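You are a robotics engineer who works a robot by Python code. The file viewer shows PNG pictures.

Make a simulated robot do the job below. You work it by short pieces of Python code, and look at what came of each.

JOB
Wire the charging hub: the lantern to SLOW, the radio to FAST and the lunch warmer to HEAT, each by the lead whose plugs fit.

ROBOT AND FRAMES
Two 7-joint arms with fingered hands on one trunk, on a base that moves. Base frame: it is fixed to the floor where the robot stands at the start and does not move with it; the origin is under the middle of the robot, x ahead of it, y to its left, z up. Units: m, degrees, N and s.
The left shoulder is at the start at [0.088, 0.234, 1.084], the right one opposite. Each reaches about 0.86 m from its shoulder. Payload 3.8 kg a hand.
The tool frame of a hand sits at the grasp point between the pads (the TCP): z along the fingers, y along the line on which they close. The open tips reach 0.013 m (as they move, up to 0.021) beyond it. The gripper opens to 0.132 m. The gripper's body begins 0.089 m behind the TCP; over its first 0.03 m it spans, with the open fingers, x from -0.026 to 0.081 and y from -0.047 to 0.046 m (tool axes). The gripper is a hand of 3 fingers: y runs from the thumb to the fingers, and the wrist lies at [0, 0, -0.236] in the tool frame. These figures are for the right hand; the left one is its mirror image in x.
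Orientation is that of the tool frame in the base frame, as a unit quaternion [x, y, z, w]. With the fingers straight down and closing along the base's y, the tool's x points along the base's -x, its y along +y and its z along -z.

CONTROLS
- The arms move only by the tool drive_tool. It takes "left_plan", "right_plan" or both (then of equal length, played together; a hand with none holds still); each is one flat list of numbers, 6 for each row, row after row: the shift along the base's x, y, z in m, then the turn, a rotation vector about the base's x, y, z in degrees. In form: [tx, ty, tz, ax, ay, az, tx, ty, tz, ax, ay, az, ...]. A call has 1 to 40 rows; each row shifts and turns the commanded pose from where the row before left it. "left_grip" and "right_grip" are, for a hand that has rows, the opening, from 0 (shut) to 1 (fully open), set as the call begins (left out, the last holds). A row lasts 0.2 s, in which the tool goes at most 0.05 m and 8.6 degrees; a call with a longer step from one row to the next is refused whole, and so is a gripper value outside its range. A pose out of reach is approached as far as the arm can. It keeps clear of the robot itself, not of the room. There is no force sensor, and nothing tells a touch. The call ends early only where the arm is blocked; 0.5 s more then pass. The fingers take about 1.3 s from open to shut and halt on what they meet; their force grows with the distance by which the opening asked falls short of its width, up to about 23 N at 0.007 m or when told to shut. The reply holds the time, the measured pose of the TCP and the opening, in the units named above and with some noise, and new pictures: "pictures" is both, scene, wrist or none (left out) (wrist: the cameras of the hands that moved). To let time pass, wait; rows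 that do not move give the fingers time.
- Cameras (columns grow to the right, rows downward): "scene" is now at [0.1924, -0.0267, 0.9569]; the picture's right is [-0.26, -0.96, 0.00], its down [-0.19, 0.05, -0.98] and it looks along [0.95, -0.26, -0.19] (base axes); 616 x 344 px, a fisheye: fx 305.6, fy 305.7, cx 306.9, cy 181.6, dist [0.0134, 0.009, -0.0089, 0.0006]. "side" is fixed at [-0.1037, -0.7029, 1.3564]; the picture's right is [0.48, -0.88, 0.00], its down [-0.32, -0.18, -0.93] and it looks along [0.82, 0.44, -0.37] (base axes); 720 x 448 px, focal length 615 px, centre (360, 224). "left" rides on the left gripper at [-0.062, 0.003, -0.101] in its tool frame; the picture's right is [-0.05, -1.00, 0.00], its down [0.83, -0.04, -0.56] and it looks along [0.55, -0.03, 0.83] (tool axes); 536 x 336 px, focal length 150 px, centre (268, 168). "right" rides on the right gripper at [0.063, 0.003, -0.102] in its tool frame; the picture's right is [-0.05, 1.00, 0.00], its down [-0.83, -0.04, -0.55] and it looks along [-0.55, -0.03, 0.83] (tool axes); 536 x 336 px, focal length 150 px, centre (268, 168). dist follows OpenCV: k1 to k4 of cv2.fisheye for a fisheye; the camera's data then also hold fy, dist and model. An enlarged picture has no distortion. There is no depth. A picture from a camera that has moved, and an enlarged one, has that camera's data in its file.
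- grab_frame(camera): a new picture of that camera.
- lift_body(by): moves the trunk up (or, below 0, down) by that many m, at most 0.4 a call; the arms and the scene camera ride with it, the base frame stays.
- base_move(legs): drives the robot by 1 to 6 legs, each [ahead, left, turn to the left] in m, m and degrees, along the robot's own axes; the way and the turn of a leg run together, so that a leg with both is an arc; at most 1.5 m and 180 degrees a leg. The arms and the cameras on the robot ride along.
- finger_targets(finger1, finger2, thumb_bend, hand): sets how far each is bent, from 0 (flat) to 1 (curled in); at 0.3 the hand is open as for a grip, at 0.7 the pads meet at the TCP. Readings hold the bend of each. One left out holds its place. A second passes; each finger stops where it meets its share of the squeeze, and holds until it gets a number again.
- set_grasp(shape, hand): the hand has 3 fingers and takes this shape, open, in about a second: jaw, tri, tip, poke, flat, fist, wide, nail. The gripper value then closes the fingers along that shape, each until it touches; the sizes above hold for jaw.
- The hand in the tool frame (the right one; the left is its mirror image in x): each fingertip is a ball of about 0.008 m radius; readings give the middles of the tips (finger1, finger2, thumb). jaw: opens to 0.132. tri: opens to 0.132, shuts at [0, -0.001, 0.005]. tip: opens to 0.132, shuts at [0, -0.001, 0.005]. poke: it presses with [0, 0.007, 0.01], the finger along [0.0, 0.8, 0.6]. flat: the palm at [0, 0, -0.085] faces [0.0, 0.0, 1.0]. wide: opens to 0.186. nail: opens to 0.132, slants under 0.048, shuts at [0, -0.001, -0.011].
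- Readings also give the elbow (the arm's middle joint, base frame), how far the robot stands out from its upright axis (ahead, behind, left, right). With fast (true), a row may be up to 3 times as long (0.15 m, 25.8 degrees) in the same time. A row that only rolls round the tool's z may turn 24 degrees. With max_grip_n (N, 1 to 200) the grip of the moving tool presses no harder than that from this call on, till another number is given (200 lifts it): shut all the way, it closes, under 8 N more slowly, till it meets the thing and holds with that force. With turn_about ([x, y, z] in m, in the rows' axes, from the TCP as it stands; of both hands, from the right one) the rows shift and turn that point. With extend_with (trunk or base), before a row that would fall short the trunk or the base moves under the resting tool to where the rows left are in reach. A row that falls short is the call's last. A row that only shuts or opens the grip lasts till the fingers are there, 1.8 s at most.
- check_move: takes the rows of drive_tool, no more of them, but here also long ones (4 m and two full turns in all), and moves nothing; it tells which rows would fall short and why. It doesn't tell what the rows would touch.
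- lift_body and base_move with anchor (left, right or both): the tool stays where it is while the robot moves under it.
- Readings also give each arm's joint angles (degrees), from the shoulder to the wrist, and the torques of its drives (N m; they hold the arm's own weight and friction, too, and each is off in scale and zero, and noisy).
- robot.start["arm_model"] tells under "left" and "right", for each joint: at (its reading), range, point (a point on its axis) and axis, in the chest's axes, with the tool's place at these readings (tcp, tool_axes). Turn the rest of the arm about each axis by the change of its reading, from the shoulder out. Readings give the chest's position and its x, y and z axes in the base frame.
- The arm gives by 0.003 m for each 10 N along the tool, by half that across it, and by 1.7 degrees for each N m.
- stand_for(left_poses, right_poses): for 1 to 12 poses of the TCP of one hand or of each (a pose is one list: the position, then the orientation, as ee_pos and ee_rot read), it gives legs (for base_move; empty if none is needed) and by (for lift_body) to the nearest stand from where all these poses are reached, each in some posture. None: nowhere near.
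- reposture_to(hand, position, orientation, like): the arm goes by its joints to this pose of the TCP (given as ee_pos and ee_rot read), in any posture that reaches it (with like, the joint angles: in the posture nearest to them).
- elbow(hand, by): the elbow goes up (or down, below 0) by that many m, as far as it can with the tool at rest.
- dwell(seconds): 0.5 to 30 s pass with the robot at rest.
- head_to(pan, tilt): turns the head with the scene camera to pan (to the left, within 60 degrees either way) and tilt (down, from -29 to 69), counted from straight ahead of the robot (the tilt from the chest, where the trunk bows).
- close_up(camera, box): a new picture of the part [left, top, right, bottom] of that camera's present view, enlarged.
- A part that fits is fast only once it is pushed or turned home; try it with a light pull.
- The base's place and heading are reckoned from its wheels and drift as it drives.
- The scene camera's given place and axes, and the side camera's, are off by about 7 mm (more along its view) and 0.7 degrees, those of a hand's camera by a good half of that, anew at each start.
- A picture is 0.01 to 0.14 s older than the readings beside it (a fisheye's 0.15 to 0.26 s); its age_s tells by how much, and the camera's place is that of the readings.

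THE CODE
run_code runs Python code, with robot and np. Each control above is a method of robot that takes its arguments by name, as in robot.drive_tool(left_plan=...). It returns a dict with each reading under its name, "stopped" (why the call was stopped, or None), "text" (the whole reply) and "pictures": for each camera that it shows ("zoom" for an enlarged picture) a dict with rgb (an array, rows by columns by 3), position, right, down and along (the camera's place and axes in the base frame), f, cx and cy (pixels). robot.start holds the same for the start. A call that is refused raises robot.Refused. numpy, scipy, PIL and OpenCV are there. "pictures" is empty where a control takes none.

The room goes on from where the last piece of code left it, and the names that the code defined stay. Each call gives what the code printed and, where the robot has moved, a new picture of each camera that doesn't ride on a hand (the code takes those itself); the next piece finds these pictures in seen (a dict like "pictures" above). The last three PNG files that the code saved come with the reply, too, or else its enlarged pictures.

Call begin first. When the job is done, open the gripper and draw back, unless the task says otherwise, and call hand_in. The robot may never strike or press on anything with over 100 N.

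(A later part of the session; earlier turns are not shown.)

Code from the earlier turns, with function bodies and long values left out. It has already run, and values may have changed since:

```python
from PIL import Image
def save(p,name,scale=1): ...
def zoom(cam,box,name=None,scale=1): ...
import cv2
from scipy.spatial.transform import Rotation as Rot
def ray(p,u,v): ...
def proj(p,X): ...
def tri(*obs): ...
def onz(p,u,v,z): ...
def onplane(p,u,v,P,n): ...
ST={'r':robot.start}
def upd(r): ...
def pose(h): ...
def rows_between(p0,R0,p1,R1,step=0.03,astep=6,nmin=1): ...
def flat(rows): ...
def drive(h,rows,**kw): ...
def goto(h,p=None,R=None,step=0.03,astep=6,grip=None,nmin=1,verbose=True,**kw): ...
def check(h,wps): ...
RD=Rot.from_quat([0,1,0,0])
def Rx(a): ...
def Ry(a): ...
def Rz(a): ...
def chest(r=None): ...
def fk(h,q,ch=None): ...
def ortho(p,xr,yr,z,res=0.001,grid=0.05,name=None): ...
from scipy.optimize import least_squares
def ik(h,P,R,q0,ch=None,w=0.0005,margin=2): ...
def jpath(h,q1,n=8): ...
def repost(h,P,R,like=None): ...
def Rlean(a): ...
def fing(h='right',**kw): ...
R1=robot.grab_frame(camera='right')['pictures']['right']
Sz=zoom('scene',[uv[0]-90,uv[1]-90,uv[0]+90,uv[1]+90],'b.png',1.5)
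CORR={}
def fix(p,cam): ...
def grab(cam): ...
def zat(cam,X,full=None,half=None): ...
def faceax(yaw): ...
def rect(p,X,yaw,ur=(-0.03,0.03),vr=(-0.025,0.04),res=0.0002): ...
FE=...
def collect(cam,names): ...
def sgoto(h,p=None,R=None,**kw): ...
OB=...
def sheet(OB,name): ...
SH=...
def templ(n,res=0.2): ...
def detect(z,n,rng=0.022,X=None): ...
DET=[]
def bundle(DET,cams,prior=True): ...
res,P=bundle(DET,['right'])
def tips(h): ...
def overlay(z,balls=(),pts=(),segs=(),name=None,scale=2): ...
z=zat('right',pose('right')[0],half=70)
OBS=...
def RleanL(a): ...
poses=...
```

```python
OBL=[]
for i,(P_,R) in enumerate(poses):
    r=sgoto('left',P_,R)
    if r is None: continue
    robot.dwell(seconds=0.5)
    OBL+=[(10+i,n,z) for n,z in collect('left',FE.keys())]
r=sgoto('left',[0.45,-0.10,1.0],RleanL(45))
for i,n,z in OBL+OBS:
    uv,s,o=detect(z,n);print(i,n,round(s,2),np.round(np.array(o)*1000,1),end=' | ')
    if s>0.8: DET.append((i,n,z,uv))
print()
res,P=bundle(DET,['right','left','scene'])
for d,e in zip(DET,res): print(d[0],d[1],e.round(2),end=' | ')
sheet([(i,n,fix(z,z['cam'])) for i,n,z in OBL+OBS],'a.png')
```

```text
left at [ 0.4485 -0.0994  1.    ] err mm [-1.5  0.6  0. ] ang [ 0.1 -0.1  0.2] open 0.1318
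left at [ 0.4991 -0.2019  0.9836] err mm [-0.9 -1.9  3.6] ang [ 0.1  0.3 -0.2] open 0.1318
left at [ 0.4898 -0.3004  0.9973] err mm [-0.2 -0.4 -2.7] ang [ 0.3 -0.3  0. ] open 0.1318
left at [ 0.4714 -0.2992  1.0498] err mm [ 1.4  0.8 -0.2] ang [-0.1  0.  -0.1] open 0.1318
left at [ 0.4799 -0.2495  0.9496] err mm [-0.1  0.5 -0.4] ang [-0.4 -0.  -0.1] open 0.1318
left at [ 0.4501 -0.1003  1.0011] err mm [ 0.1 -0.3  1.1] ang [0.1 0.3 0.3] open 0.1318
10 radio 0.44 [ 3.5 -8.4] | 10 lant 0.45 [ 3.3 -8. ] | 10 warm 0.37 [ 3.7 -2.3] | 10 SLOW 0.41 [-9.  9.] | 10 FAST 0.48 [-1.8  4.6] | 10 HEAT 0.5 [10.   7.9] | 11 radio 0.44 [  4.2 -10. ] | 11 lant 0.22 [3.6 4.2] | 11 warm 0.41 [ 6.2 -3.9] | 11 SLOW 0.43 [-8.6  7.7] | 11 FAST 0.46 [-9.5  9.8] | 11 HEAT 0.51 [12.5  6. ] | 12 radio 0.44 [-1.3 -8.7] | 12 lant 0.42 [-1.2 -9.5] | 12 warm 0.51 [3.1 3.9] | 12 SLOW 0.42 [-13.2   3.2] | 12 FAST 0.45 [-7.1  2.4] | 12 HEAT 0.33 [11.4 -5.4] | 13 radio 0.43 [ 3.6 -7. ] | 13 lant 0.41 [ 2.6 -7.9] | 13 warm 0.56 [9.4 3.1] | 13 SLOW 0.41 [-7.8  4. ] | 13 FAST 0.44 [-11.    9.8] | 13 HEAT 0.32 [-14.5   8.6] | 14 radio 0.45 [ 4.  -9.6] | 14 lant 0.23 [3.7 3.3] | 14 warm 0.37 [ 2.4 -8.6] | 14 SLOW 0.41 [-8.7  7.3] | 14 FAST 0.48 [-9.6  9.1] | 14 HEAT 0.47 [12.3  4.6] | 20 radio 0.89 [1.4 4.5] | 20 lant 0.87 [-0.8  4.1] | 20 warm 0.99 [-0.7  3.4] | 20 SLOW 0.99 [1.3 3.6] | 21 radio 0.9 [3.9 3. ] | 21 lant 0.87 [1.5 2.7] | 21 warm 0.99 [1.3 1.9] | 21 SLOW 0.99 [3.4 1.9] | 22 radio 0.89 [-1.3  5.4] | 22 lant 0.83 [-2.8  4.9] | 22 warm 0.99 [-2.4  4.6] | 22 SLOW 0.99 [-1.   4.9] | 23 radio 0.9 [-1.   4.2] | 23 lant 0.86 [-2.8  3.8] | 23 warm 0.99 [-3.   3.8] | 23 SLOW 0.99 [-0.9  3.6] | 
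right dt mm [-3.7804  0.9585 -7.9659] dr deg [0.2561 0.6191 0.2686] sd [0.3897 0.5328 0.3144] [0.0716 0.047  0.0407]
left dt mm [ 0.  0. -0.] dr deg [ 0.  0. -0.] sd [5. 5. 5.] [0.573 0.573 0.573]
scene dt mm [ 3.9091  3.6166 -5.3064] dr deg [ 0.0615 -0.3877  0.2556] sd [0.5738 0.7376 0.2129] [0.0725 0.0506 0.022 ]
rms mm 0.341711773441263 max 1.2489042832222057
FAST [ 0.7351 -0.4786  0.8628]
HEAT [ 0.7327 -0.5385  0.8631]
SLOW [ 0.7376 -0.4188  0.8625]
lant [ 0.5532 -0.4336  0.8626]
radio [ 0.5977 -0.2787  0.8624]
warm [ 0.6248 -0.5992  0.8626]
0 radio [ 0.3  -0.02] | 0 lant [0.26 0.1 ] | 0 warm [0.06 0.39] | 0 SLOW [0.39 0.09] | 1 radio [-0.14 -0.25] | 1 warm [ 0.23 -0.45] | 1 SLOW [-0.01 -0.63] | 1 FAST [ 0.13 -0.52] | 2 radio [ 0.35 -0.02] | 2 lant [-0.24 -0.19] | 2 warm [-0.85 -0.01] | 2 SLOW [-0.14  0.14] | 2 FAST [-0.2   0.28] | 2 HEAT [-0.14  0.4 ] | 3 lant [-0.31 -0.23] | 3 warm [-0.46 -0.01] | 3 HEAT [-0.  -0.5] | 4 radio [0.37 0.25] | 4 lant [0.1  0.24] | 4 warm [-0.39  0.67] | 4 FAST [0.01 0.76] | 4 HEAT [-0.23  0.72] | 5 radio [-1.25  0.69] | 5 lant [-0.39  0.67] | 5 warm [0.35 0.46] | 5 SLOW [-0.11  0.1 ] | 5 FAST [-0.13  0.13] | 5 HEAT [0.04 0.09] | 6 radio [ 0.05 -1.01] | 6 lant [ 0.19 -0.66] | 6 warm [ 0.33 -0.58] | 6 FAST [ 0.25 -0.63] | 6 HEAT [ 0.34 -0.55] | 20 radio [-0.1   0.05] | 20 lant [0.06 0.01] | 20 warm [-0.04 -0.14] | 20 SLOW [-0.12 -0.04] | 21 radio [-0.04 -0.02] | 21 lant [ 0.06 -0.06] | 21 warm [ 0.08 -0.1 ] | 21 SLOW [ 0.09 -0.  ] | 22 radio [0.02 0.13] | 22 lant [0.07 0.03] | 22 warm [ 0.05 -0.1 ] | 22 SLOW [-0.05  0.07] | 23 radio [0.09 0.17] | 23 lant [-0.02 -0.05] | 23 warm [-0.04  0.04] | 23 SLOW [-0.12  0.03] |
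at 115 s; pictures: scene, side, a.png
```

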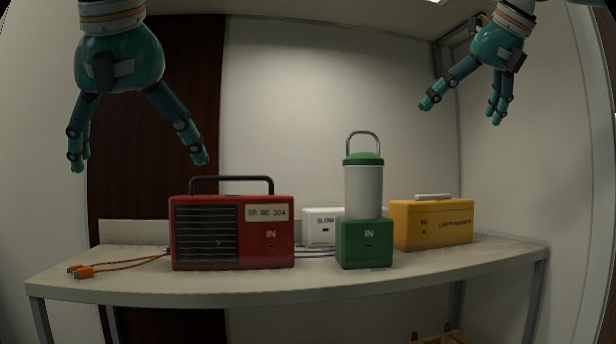

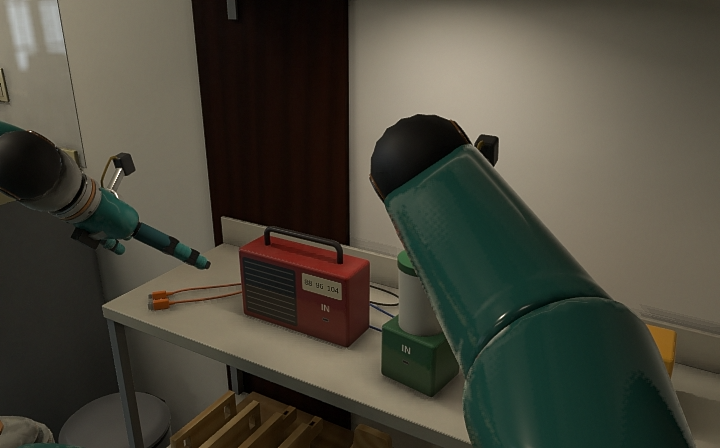

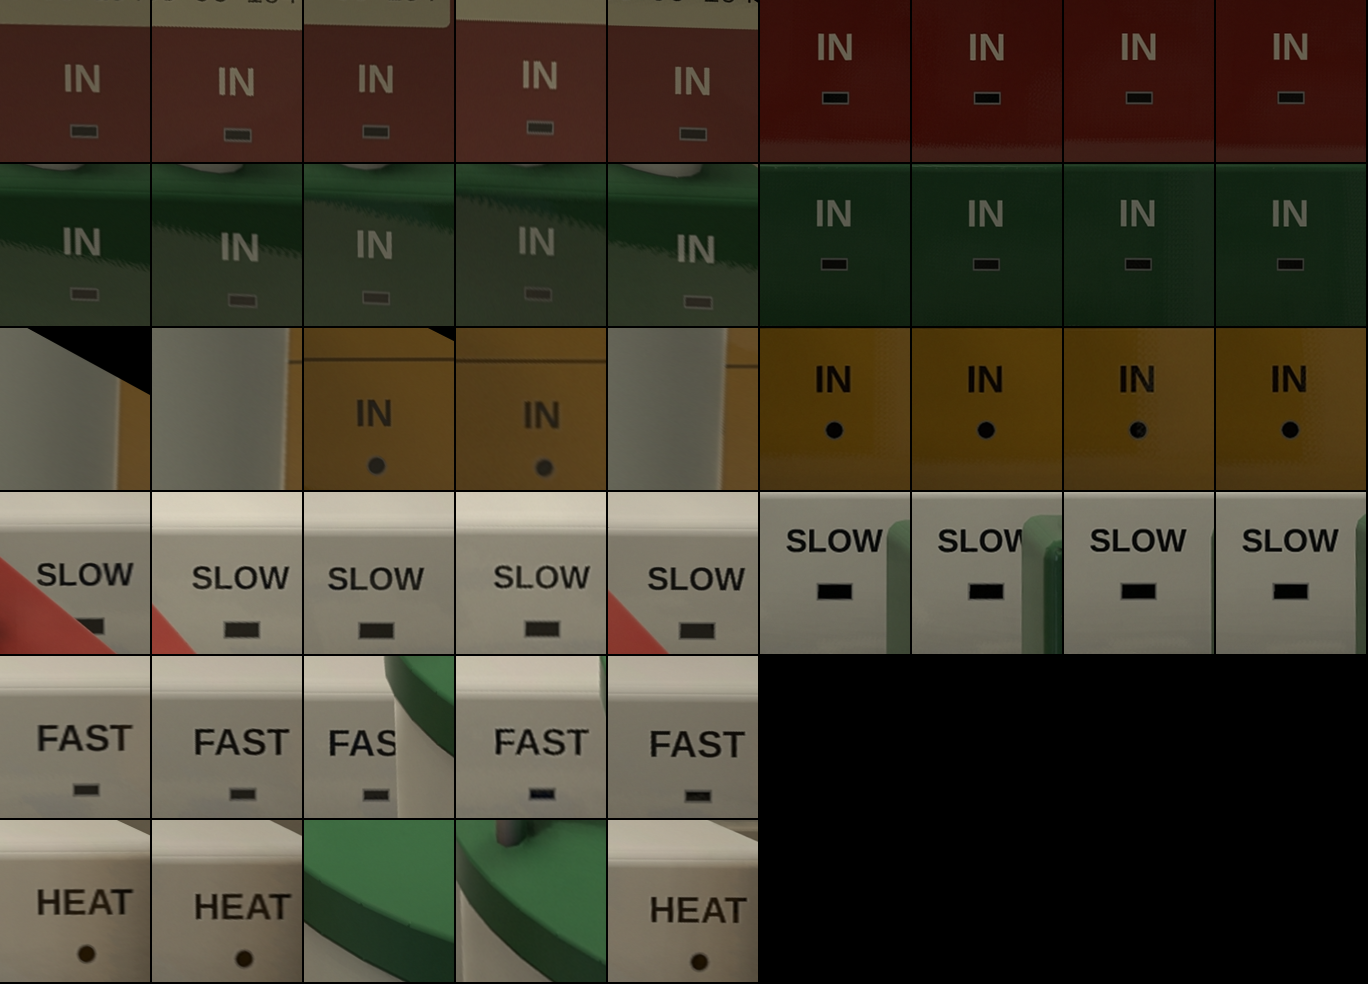

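```python
for n in P: FE[n][0]=P[n].copy()
for i,n,z in OBL:
    uv,s,o=detect(z,n,X=FE[n][0]+[0,0,-0.014]);print(i,n,round(s,2),np.round(np.array(o)*1000,1),end=' | ')
    if s>0.8 and not (i==10 and n=='SLOW'): DET.append((i,n,z,uv))
print()
res,P=bundle(DET,['right','left','scene'])
for d,e in zip(DET,res):
    if 10<=d[0]<20: print(d[0],d[1],e.round(2),end=' | ')
for n in P: FE[n][0]=P[n].copy()
Szf=fix(Sz,'scene');R1f=fix(R1,'right')
print()
print('handle',tri((Szf,481/1.5,125/1.5),(R1f,515/2,120/2)))
print('FL bottom',tri((Szf,388/1.5,795/1.5),(R1f,497/2,293/2)),'FR bottom',tri((Szf,629/1.5,783/1.5),(R1f,557/2,297/2)))
r=fing(finger1=0.64,finger2=0.5,thumb_bend=0.64);r=fing(finger1=0.64,finger2=0.5,thumb_bend=0.64)
r=drive('left',[[0]*6],left_grip=0.12);r=upd(robot.dwell(seconds=1))
z=zat('right',pose('right')[0],half=70);overlay(z,tips('right'),name='a.png')
z=zat('left',pose('left')[0],half=70);overlay(z,tips('left'),name='b.png')
z=zat('scene',pose('left')[0]+[-0.02,0,0.02],half=80);overlay(z,tips('left'),name='c.png',scale=1.5)
```

```text
10 radio 0.81 [3.3 1. ] | 10 lant 0.76 [4.4 1.7] | 10 warm 0.41 [ 3.9 -8. ] | 10 SLOW 0.69 [5.4 0.1] | 10 FAST 0.98 [5.1 0.1] | 10 HEAT 0.99 [5.4 0.2] | 11 radio 0.79 [ 4.  -0.5] | 11 lant 0.7 [ 7.1 -1. ] | 11 warm 0.42 [ 9.5 -8.6] | 11 SLOW 0.98 [ 6.3 -1.5] | 11 FAST 0.97 [ 6.9 -1.6] | 11 HEAT 0.99 [ 7.6 -1.8] | 12 radio 0.87 [-1.2  0.8] | 12 lant 0.75 [-0.9  0.1] | 12 warm 0.99 [-0.1 -1.2] | 12 SLOW 0.98 [-0.8 -1.9] | 12 FAST 0.98 [-0.8 -2. ] | 12 HEAT 0.33 [11.9  8.6] | 13 radio 0.86 [3.6 2.5] | 13 lant 0.78 [3.2 1.7] | 13 warm 0.99 [ 6.3 -2.2] | 13 SLOW 0.99 [ 4.8 -1.2] | 13 FAST 0.98 [ 4.9 -1.6] | 13 HEAT 0.31 [10.3  4.4] | 14 radio 0.8 [ 3.9 -0.1] | 14 lant 0.7 [ 6.3 -1.6] | 14 warm 0.39 [ 2.2 -6.2] | 14 SLOW 0.97 [ 6.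  -1.9] | 14 FAST 0.98 [ 6.6 -2.4] | 14 HEAT 0.99 [ 7.2 -3.1] | 
right dt mm [-4.7299  1.0866 -7.6767] dr deg [0.2932 0.6297 0.3305] sd [0.3701 0.5194 0.2732] [0.0712 0.0458 0.0399]
left dt mm [-4.7837 -0.2379 -8.5652] dr deg [0.922  0.0585 0.003 ] sd [0.5351 0.7494 0.5219] [0.1094 0.0532 0.0442]
scene dt mm [ 2.7447  4.2966 -5.3344] dr deg [ 0.0998 -0.3597  0.239 ] sd [0.5866 0.714  0.2233] [0.0715 0.052  0.0219]
rms mm 0.49729690763034584 max 2.0137605743423315
FAST [ 0.735  -0.4779  0.8627]
HEAT [ 0.7326 -0.5378  0.8632]
SLOW [ 0.7373 -0.418   0.8624]
lant [ 0.5533 -0.4328  0.8623]
radio [ 0.5984 -0.2778  0.8619]
warm [ 0.6247 -0.5983  0.8624]
10 radio [2.01 0.35] | 10 FAST [0.1  1.86] | 10 HEAT [0.23 1.75] | 11 SLOW [-0.56 -0.3 ] | 11 FAST [-0.92 -0.22] | 11 HEAT [-1.24 -0.24] | 12 radio [ 0.34 -0.29] | 12 warm [-0.17 -0.41] | 12 SLOW [-0.14 -0.62] | 12 FAST [-0.05 -0.85] | 13 radio [0.24 0.38] | 13 warm [ 0.88 -0.34] | 13 SLOW [ 0.09 -0.22] | 13 FAST [ 0.36 -0.44] | 14 SLOW [-0.24  0.3 ] | 14 FAST [-0.12  0.49] | 14 HEAT [-0.02  0.34] | 
handle (array([ 0.5928, -0.4401,  1.0556]), array([0.0001, 0.0001]))
FL bottom (array([ 0.5647, -0.3908,  0.8211]), array([0.0006, 0.0006])) FR bottom (array([ 0.5541, -0.4777,  0.819 ]), array([0.0009, 0.0009]))
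right bend [0.58, 0.45, 0.64] tips [[11.8, 25.6, 9.4], [-12.0, 49.9, 8.0], [0.5, -34.6, 10.4]]
right bend [0.64, 0.5, 0.64] tips [[11.6, 17.8, 4.8], [-11.7, 41.1, 5.0], [0.6, -18.4, 4.1]]
at 121 s; pictures: scene, side, a.png, b.png, c.png
```

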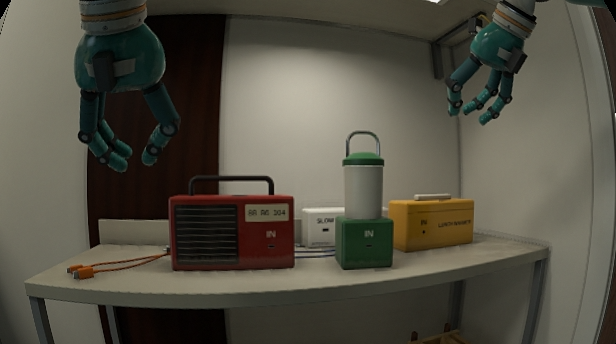

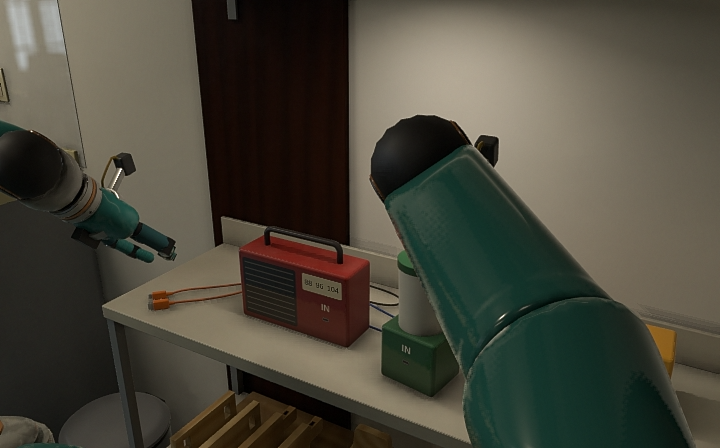

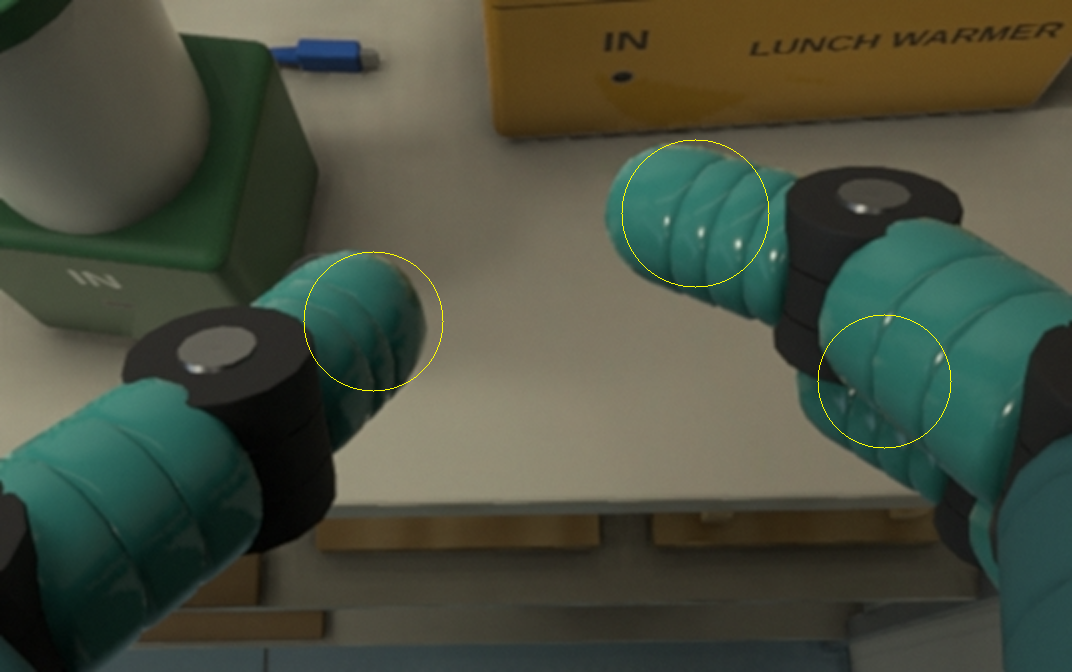

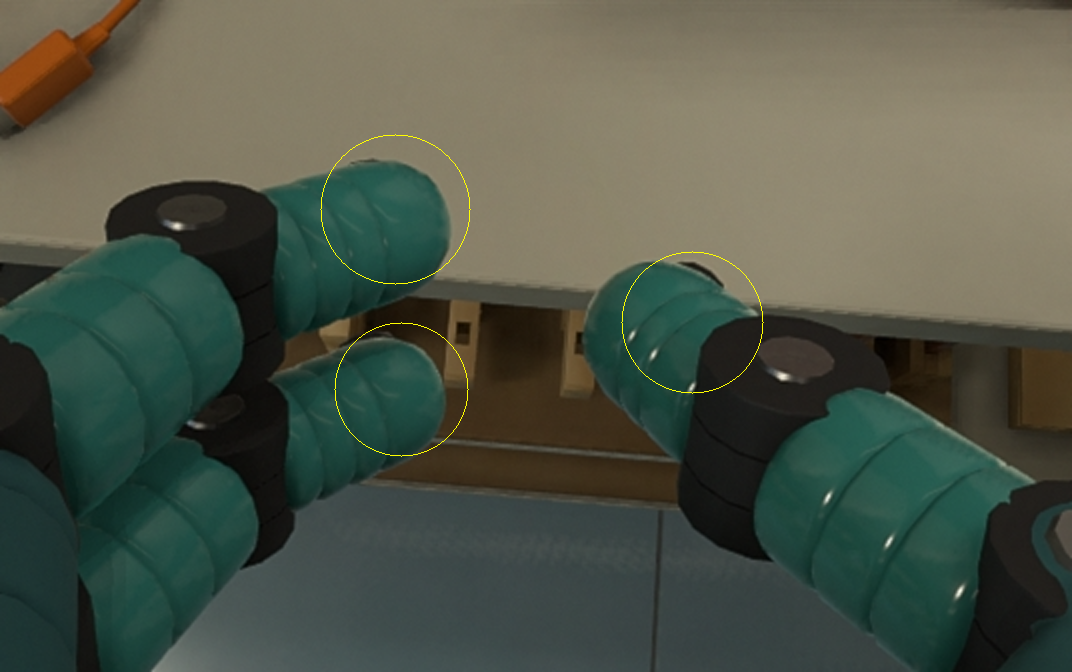

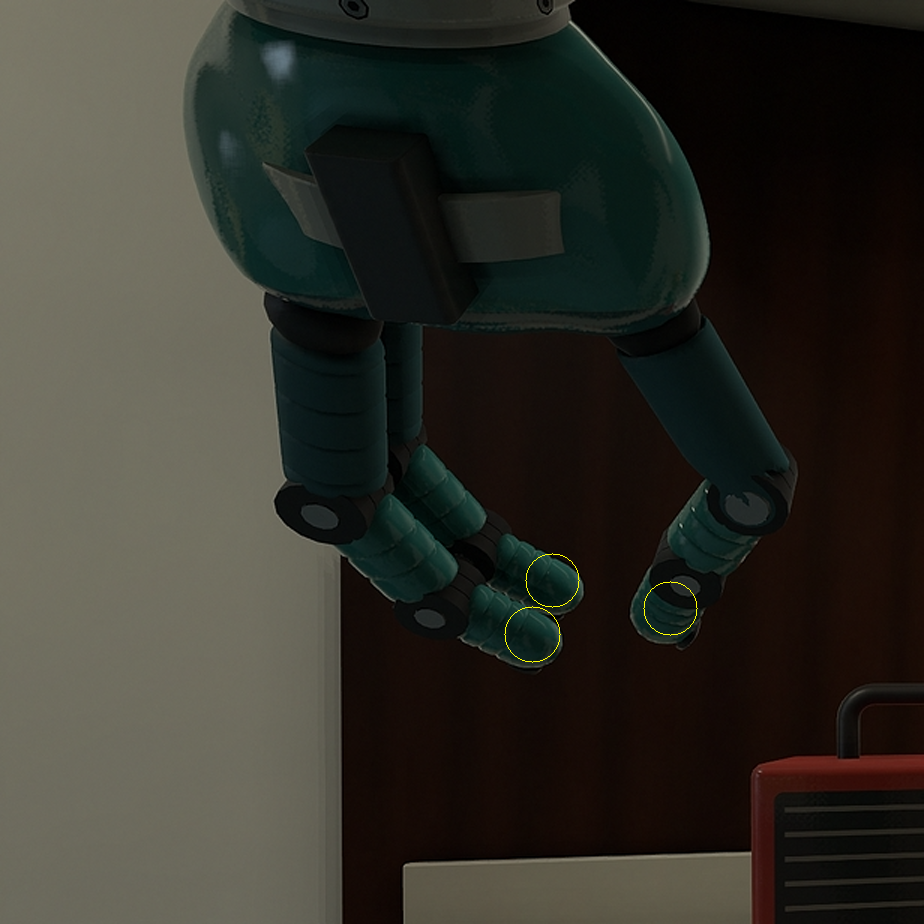

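```python
def tealmask(rgb):
    a=cv2.GaussianBlur(rgb,(0,0),0.8).astype(np.float32)
    return (a[...,1]>a[...,0]*1.22+2)&(a[...,2]>a[...,0]*1.1)&(a[...,2]>0.72*a[...,1])
def fit_tip(z,b,dirw,arc=70):
    """b: predicted ball centre, dirw: world direction in which the free cap points"""
    m=tealmask(z['rgb']).astype(np.float32);o=z['position'];b=np.array(b,float).copy()
    for it in range(4):
        d=b-o;D=np.linalg.norm(d);d/=D
        e1=dirw-d*(dirw@d);e1/=np.linalg.norm(e1);e2=np.cross(d,e1)
        A=[];y=[];pts=[]
        for a in np.radians(np.arange(-arc,arc+1,5)):
            e=np.cos(a)*e1+np.sin(a)*e2;rs=np.arange(0.003,0.013,0.00005)
            uv=(proj(z,b+rs[:,None]*e)-0.5).astype(np.float32)
            v=cv2.remap(m,uv[None,:,0].copy(),uv[None,:,1].copy(),cv2.INTER_LINEAR)[0]
            k=np.where(v>0.5)[0]
            if len(k)==0 or k[-1]==len(rs)-1: continue
            A.append([np.cos(a),np.sin(a)]);y.append(rs[k[-1]]-0.008);pts.append(b+rs[k[-1]]*e)
        if len(A)<8: return None
        A=np.array(A);y=np.array(y)
        s=least_squares(lambda x:(A@x-y)*1000,[0,0],loss='cauchy',f_scale=0.3,x_scale=0.001)
        b=b+s.x[0]*e1+s.x[1]*e2
    return b,np.median(abs(s.fun)),pts
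TO=[];ims=[]
for h in ['left','right']:
    upd(robot.set_grasp(shape='jaw',hand=h))
    for g in [0.12,0.4,0.8]:
        drive(h,[[0]*6],**{h+'_grip':g});upd(robot.dwell(seconds=0.7))
        T=tips(h);p,R=pose(h);full=grab(h)
        for k in ([0,2]):
            # front (camera side) finger is index 0 on both hands
            z=zat(h,T[k],full);dirw=R.apply([0.5*(1 if h=='right' else -1),-1 if k==0 else 1,0.3])
            f=fit_tip(z,T[k],dirw)
            if f is None: print('none');continue
            print(h,g,k,(R.inv().apply(f[0]-T[k])*1000).round(1),round(f[1],2))
            TO.append((h,z,T[k].copy(),proj(z,f[0])))
            ims.append(overlay(z,[f[0]],f[2],scale=1)[::1,::1])
Image.fromarray(np.vstack([np.hstack(ims[i:i+3]) for i in range(0,len(ims)-2,3)])).save('a.png')
```

```text
left 0.12 0 [ 2.3  2.5 -1.3] 0.15
left 0.12 2 [ 2.   3.2 -0.4] 0.15
left 0.4 0 [ 2.1  2.6 -1.6] 0.18
left 0.4 2 [1.5 2.9 0.2] 0.16
left 0.8 0 [ 2.1  1.5 -1.7] 0.21
left 0.8 2 [2.  4.3 1.6] 0.22
right 0.12 0 [-1.4 -1.5 -0.4] 0.14
right 0.12 2 [ 0.3 -1.9 -0.1] 0.11
right 0.4 0 [-1.4 -1.7 -0.1] 0.16
right 0.4 2 [ 1.8 -2.5  0.3] 0.25
right 0.8 0 [-1.  -1.5  0.4] 0.1
right 0.8 2 [ 1.2 -1.3 -0. ] 0.2
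at 137 s; pictures: scene, side, a.png
```

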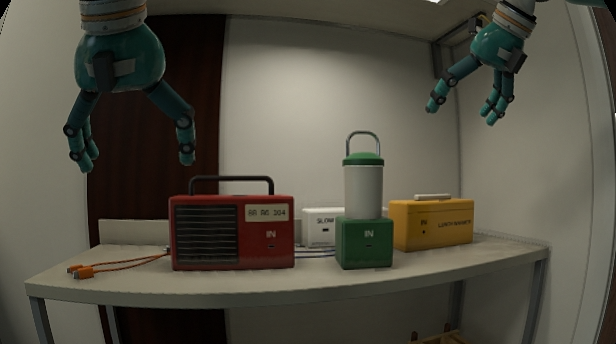

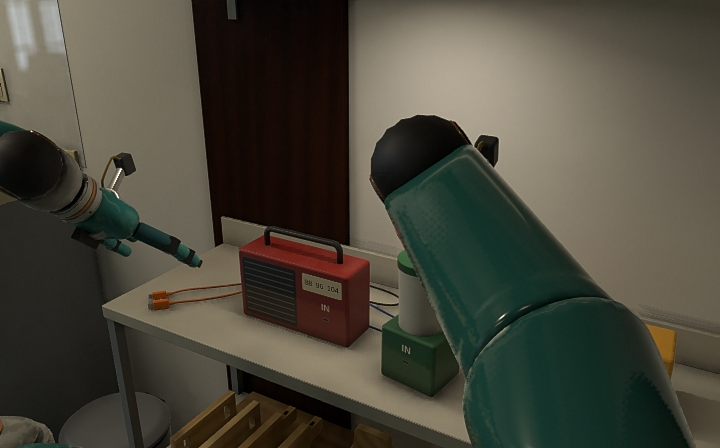

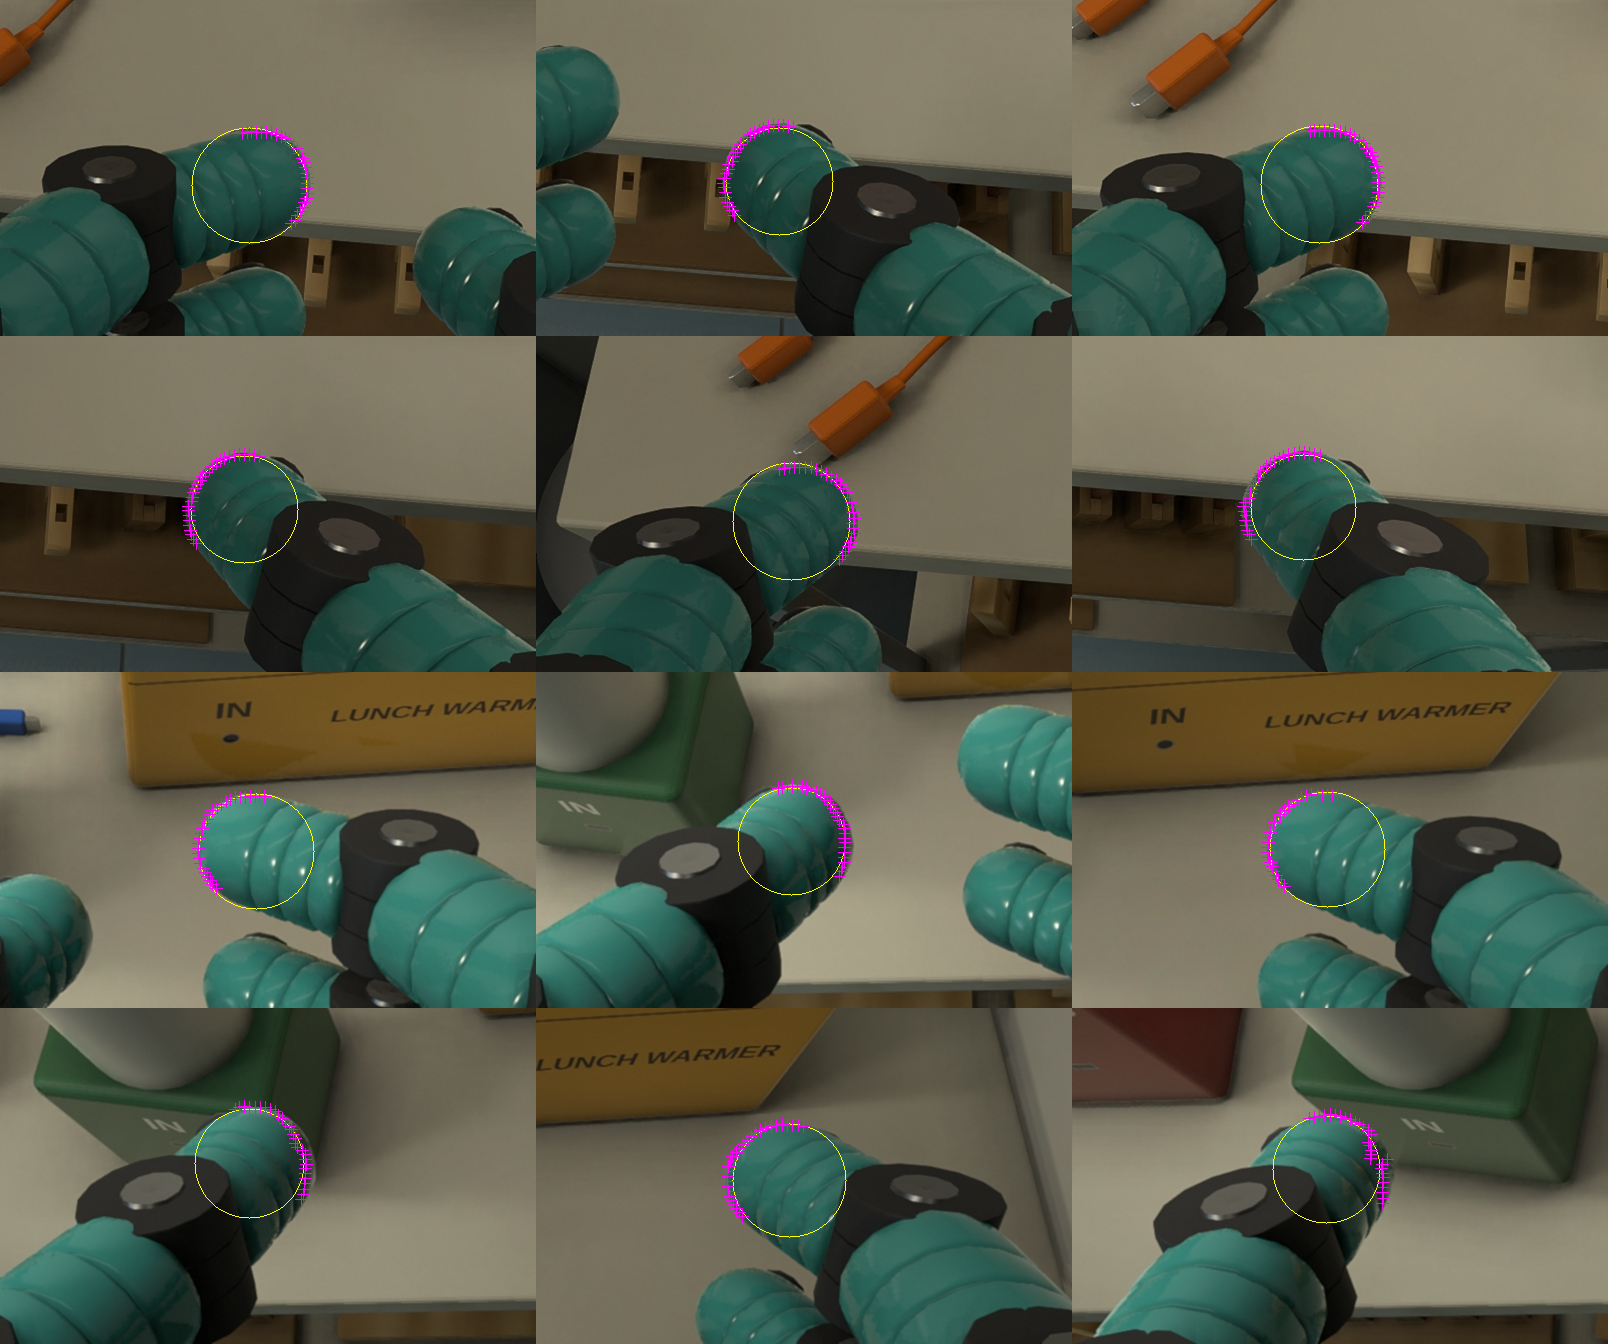

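```python
def nudge(z,d):
    q=dict(z);q['position']=z['position']+d[:3];Rr=Rot.from_rotvec(d[3:])
    for k in ('right','down','along'): q[k]=Rr.apply(z[k])
    return q
def bundle2(DET,TO,cams,st=0.0007,sr=0.0015):
    ns=sorted(set(d[1] for d in DET));ids=sorted(set(d[0] for d in DET));nc=6*len(cams);npt=3*len(ns)
    def f(x,full=False):
        for k,c in enumerate(cams): CORR[c]=x[6*k:6*k+6]
        P={n:x[nc+3*k:nc+3*k+3] for k,n in enumerate(ns)}
        N={i:x[nc+npt+6*k:nc+npt+6*k+6] for k,i in enumerate(ids)}
        res=[];r2=[]
        for i,n,z,uv in DET:
            zz=nudge(fix(z,z['cam']),N[i]);res+=list((proj(zz,P[n])-uv)/zz['f']*np.linalg.norm(P[n]-zz['position'])*1000)
        for h,z,T,uv in TO:
            zz=fix(z,h);r2+=list((proj(zz,T)-uv)/zz['f']*((T-zz['position'])@zz['along'])*1000)
        if full: return np.array(res).reshape(-1,2),np.array(r2).reshape(-1,2),P,N
        out=list(np.array(res)/0.2)+list(np.array(r2)/0.7)
        for k,c in enumerate(cams): out+=list(x[6*k:6*k+3]/np.array([0.003,0.003,0.006]))+list(x[6*k+3:6*k+6]/0.007)
        for i in ids: out+=list(N[i][:3]/st)+list(N[i][3:]/sr)
        return np.array(out)
    x0=np.concatenate([CORR[c] for c in cams]+[FE[n][0] for n in ns]+[np.zeros(6*len(ids))])
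    s=least_squares(f,x0,x_scale=0.001,loss='soft_l1',f_scale=2,max_nfev=15)
    res,r2,P,N=f(s.x,True);sd=np.sqrt(np.diag(np.linalg.inv(s.jac.T@s.jac)))
    for k,c in enumerate(cams): print(c,'dt mm',CORR[c][:3]*1000,'dr deg',np.degrees(CORR[c][3:]),'sd',sd[6*k:6*k+3]*1000,np.degrees(sd[6*k+3:6*k+6]))
    print('rms mm',np.sqrt((res**2).mean()),'tips',r2.round(1).tolist())
    for n in ns: print(n,P[n])
    for i in ids: print(i,(N[i][:3]*1000).round(1),np.degrees(N[i][3:]).round(2))
    return P
P=bundle2(DET,TO,['right','left','scene'])
for n in P: FE[n][0]=P[n].copy()
```

```text
right dt mm [-2.7748  0.4755 -7.8962] dr deg [0.1582 0.5408 0.3124] sd [0.3581 0.3876 0.6201] [0.0895 0.0938 0.0836]
left dt mm [ -0.6218  -2.636  -11.5516] dr deg [ 0.5118 -0.3357 -0.1375] sd [0.3899 0.4187 0.6777] [0.1142 0.0981 0.0907]
scene dt mm [ 3.9575  2.9899 -5.4827] dr deg [-0.0134 -0.3582  0.21  ] sd [0.7706 1.0079 0.7857] [0.0989 0.0925 0.1042]
rms mm 0.03829774707518819 tips [[-0.4, -0.7], [-0.2, -0.1], [0.3, -0.6], [-0.7, 0.6], [-0.0, -0.7], [1.1, 1.0], [-0.3, -1.2], [0.2, 0.4], [0.1, -1.1], [1.1, 1.9], [0.2, -0.4], [0.1, 1.2]]
FAST [ 0.7353 -0.4792  0.8623]
HEAT [ 0.733  -0.5391  0.8624]
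SLOW [ 0.7375 -0.4193  0.8622]
lant [ 0.5533 -0.4341  0.8625]
radio [ 0.5981 -0.2791  0.8622]
warm [ 0.6247 -0.5997  0.8625]
0 [ 0.1 -0.1  0.3] [ 0.01  0.   -0.04]
1 [-0.1  0.4  0.8] [-0.02 -0.01 -0.01]
2 [ 0.6 -0.3 -0.6] [0.03 0.02 0.01]
3 [0.2 0.3 0.1] [ 0.03 -0.05 -0.04]
4 [ 0.2  0.4 -0.8] [ 0.02  0.03 -0.03]
5 [-1.3 -0.2  0.6] [-0.   -0.02  0.04]
6 [ 0.3  0.  -0. ] [-0.02  0.01  0.03]
10 [-1.  -0.3 -0.2] [-0.04  0.05 -0.05]
11 [ 0.4  0.  -0.2] [ 0.06 -0.01  0.04]
12 [ 0.4 -0.   0.2] [ 0.   -0.04  0.  ]
13 [-0.1 -0.3  0.3] [-0.07 -0.03  0.  ]
14 [-0.1  0.2 -0.4] [0.02 0.04 0.03]
20 [-0.1 -0.1 -0. ] [-0.01 -0.01  0.01]
21 [-0.1 -0.   0.1] [-0.02 -0.   -0.01]
22 [ 0.   0.  -0.1] [0.01 0.02 0.01]
23 [ 0.  -0.1 -0.1] [0.02 0.01 0.  ]
at 137 s; pictures: none, as the robot has not moved
```

```python
r=sgoto('left',[0.42,-0.02,1.02],RleanL(35))
LH=np.array([0.593,-0.440])
RL=Rlean(63)
r=sgoto('right',[0.49,-0.44,1.0],RL,grip=1.0)
r=sgoto('right',[0.56,-0.44,0.964],RL,step=0.02)
print(r['right_joint angles'],r['right_elbow'])
p=grab('right');overlay(p,tips('right'),[[*LH,0.947],[*LH,1.056]],name='a.png')
```

```text
left at [ 0.4196 -0.0204  1.0212] err mm [-0.4 -0.4  1.2] ang [-0.1 -0.4 -0. ] open 0.1052
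right at [ 0.4903 -0.4383  0.9967] err mm [ 0.3  1.7 -3.3] ang [ 0.2  0.2 -0. ] open 0.132
right at [ 0.558  -0.4421  0.9656] err mm [-2.  -2.1  1.6] ang [-0.1 -0.1  0.1] open 0.132
[97.6, 86.2, -70.0, 124.6, -150.0, 61.3, -6.2] [0.1821, -0.6888, 1.1089]
at 140 s; pictures: scene, side, a.png
```

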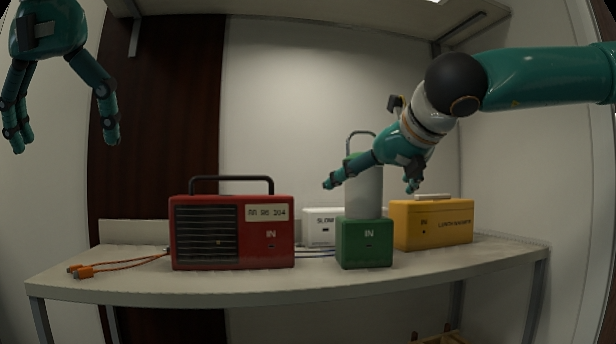

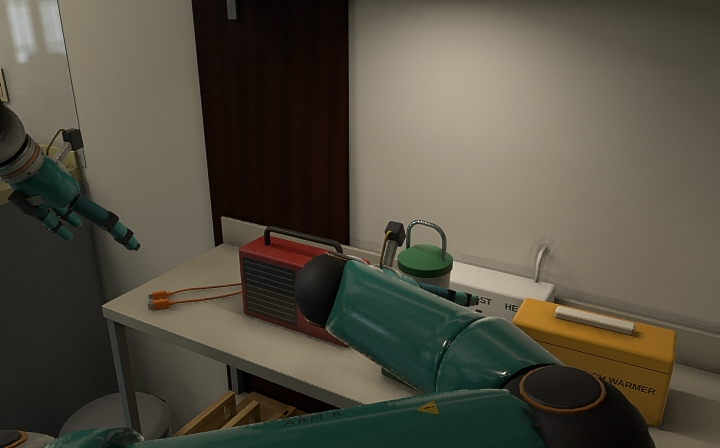

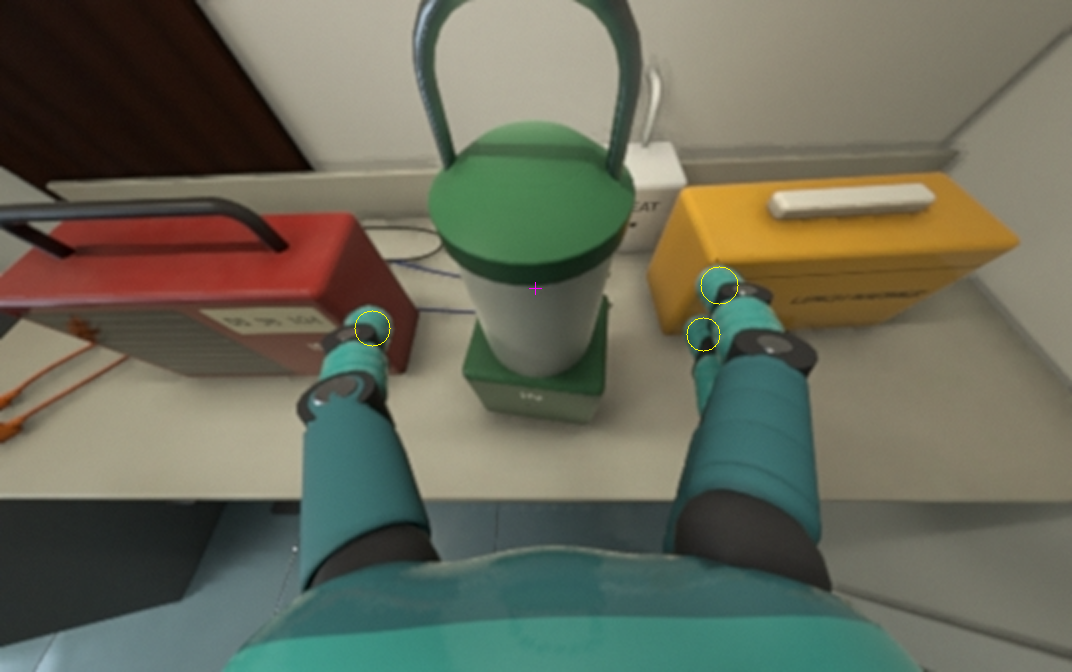

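```python
def settle(h,p,R,tol=0.0006,n=3,**kw):
    for i in range(n):
        p1,R1=pose(h)
        if np.linalg.norm(p1-p)<tol and (R1*R.inv()).magnitude()<0.006: break
        goto(h,p,R,verbose=False,**kw)
    p1,R1=pose(h);print(h,'settled',p1,'err mm',((p1-p)*1000).round(1),'ang',np.round((R1*R.inv()).as_rotvec(degrees=True),1))
Pg=np.array([0.592,-0.440,0.949])
r=sgoto('right',Pg,RL,step=0.015,grip=0.75);settle('right',Pg,RL)
tq0=np.array(ST['r']['right_joint torques'])
r=drive('right',[[0]*6],right_grip=0.56);print(r['right_opening'],r['right_fingertips'])
r=drive('right',[[0]*6],right_grip=0.3);r=upd(robot.dwell(seconds=0.6));print(r['right_opening'],r['right_fingertips'],r['right_ee_pos'])
r=goto('right',Pg+[0,0,0.018],RL,step=0.005);print(r['right_fingertips'],np.array(r['right_joint torques'])-tq0)
p=grab('right');overlay(p,tips('right'),name='a.png')
z=zat('scene',[0.59,-0.44,0.92],half=90);save(z,'b.png',1.3)
```

```text
right at [ 0.5949 -0.439   0.9484] err mm [ 2.9  1.  -0.6] ang [-0.1 -0.1  0.1] open 0.1
right settled [ 0.5926 -0.4397  0.9504] err mm [0.6 0.3 1.4] ang [-0.  -0.1  0. ]
0.0733 [[0.0124, 0.0455, 0.0053], [-0.0124, 0.0437, 0.0051], [0.0, -0.046, 0.0038]]
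0.0597 [[0.0118, 0.0383, 0.0048], [-0.0112, 0.0391, 0.005], [-0.0001, -0.0393, 0.0042]] [0.593, -0.4394, 0.9504]
right at [ 0.5902 -0.4411  0.9694] err mm [-1.8 -1.1  2.4] ang [-0.2 -0.2  0.1] open 0.0534
[[0.0126, 0.0314, 0.005], [-0.0123, 0.0374, 0.0048], [-0.0001, -0.0351, 0.0039]] [ 1.77  0.79  1.43 -0.69 -0.59  0.01  0.04]
at 147 s; pictures: scene, side, a.png, b.png
```

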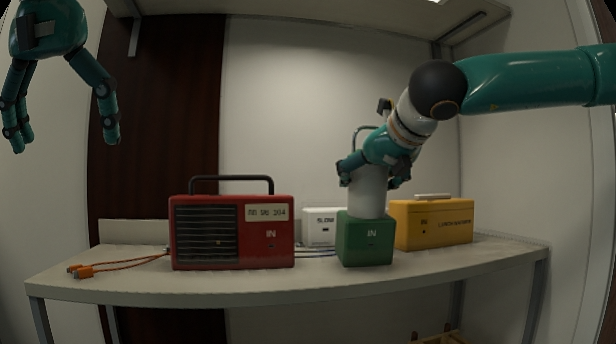

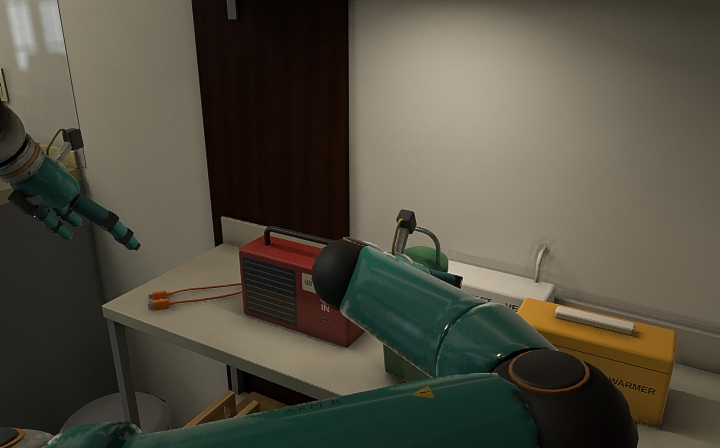

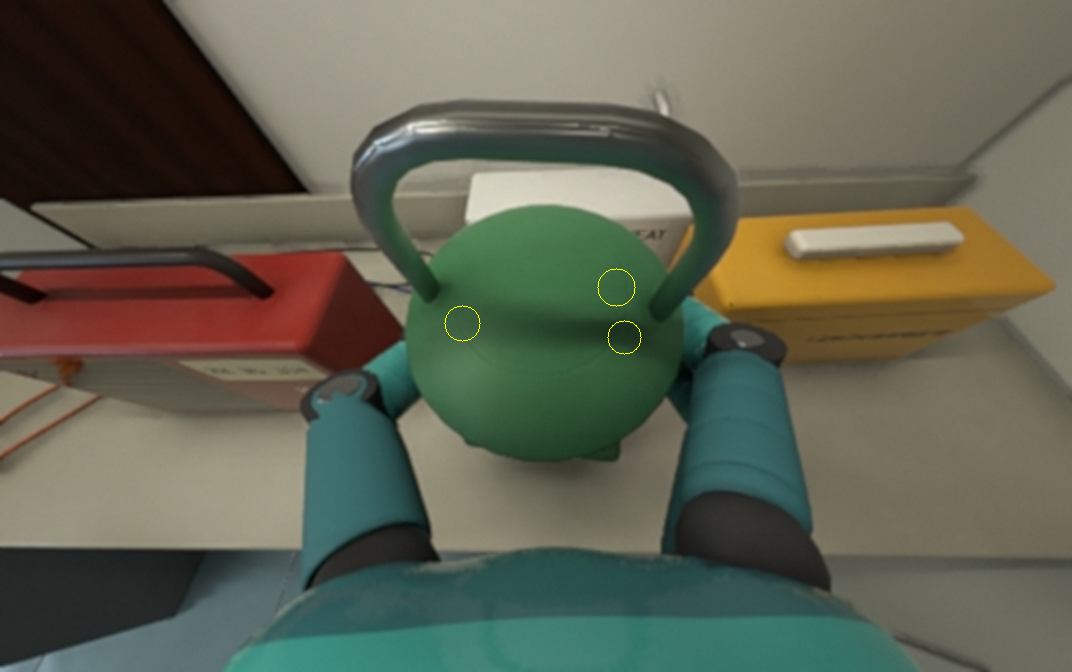

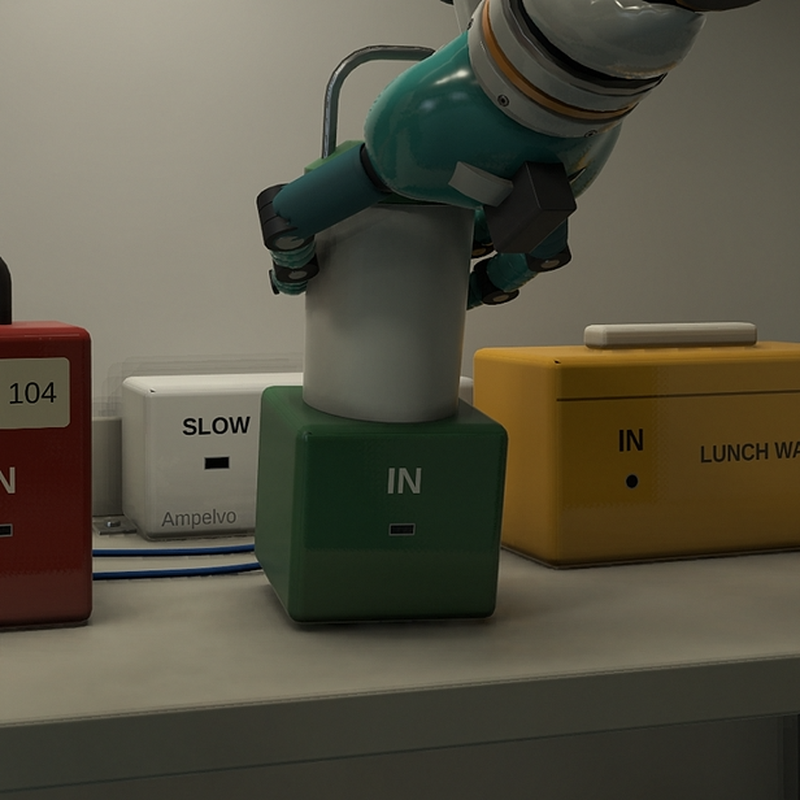

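```python
z0=zat('scene',[0.57,-0.44,0.87],half=50)
r=upd(robot.dwell(seconds=2));print(r['right_opening'],r['right_fingertips'],r['right_bend'])
z1_=zat('scene',[0.57,-0.44,0.87],half=50)
print(detect(z0,'lant'),detect(z1_,'lant'))
Image.fromarray(np.hstack([z0['rgb'],z1_['rgb']])).save('a.png')
r=sgoto('left',[0.47,-0.16,0.98],Rz(-60)*RleanL(65))
z=zat('left',[0.58,-0.44,0.94],half=110);save(z,'b.png',2)
```

```text
0.053 [[0.0116, 0.0313, 0.0052], [-0.0123, 0.0374, 0.0048], [-0.0001, -0.0351, 0.0039]] [0.56, 0.52, 0.54]
(array([306.7394, 325.4088]), 0.889064371585846, (np.float32(0.0030483045), np.float32(0.00091136526))) (array([307.3205, 326.8047]), 0.9129074811935425, (np.float32(0.0032501742), np.float32(0.00039062556)))
left at [ 0.4691 -0.1591  0.9799] err mm [-0.9  0.9 -0.1] ang [0.3 0.4 0.1] open 0.1052
at 152 s; pictures: scene, side, a.png, b.png
```

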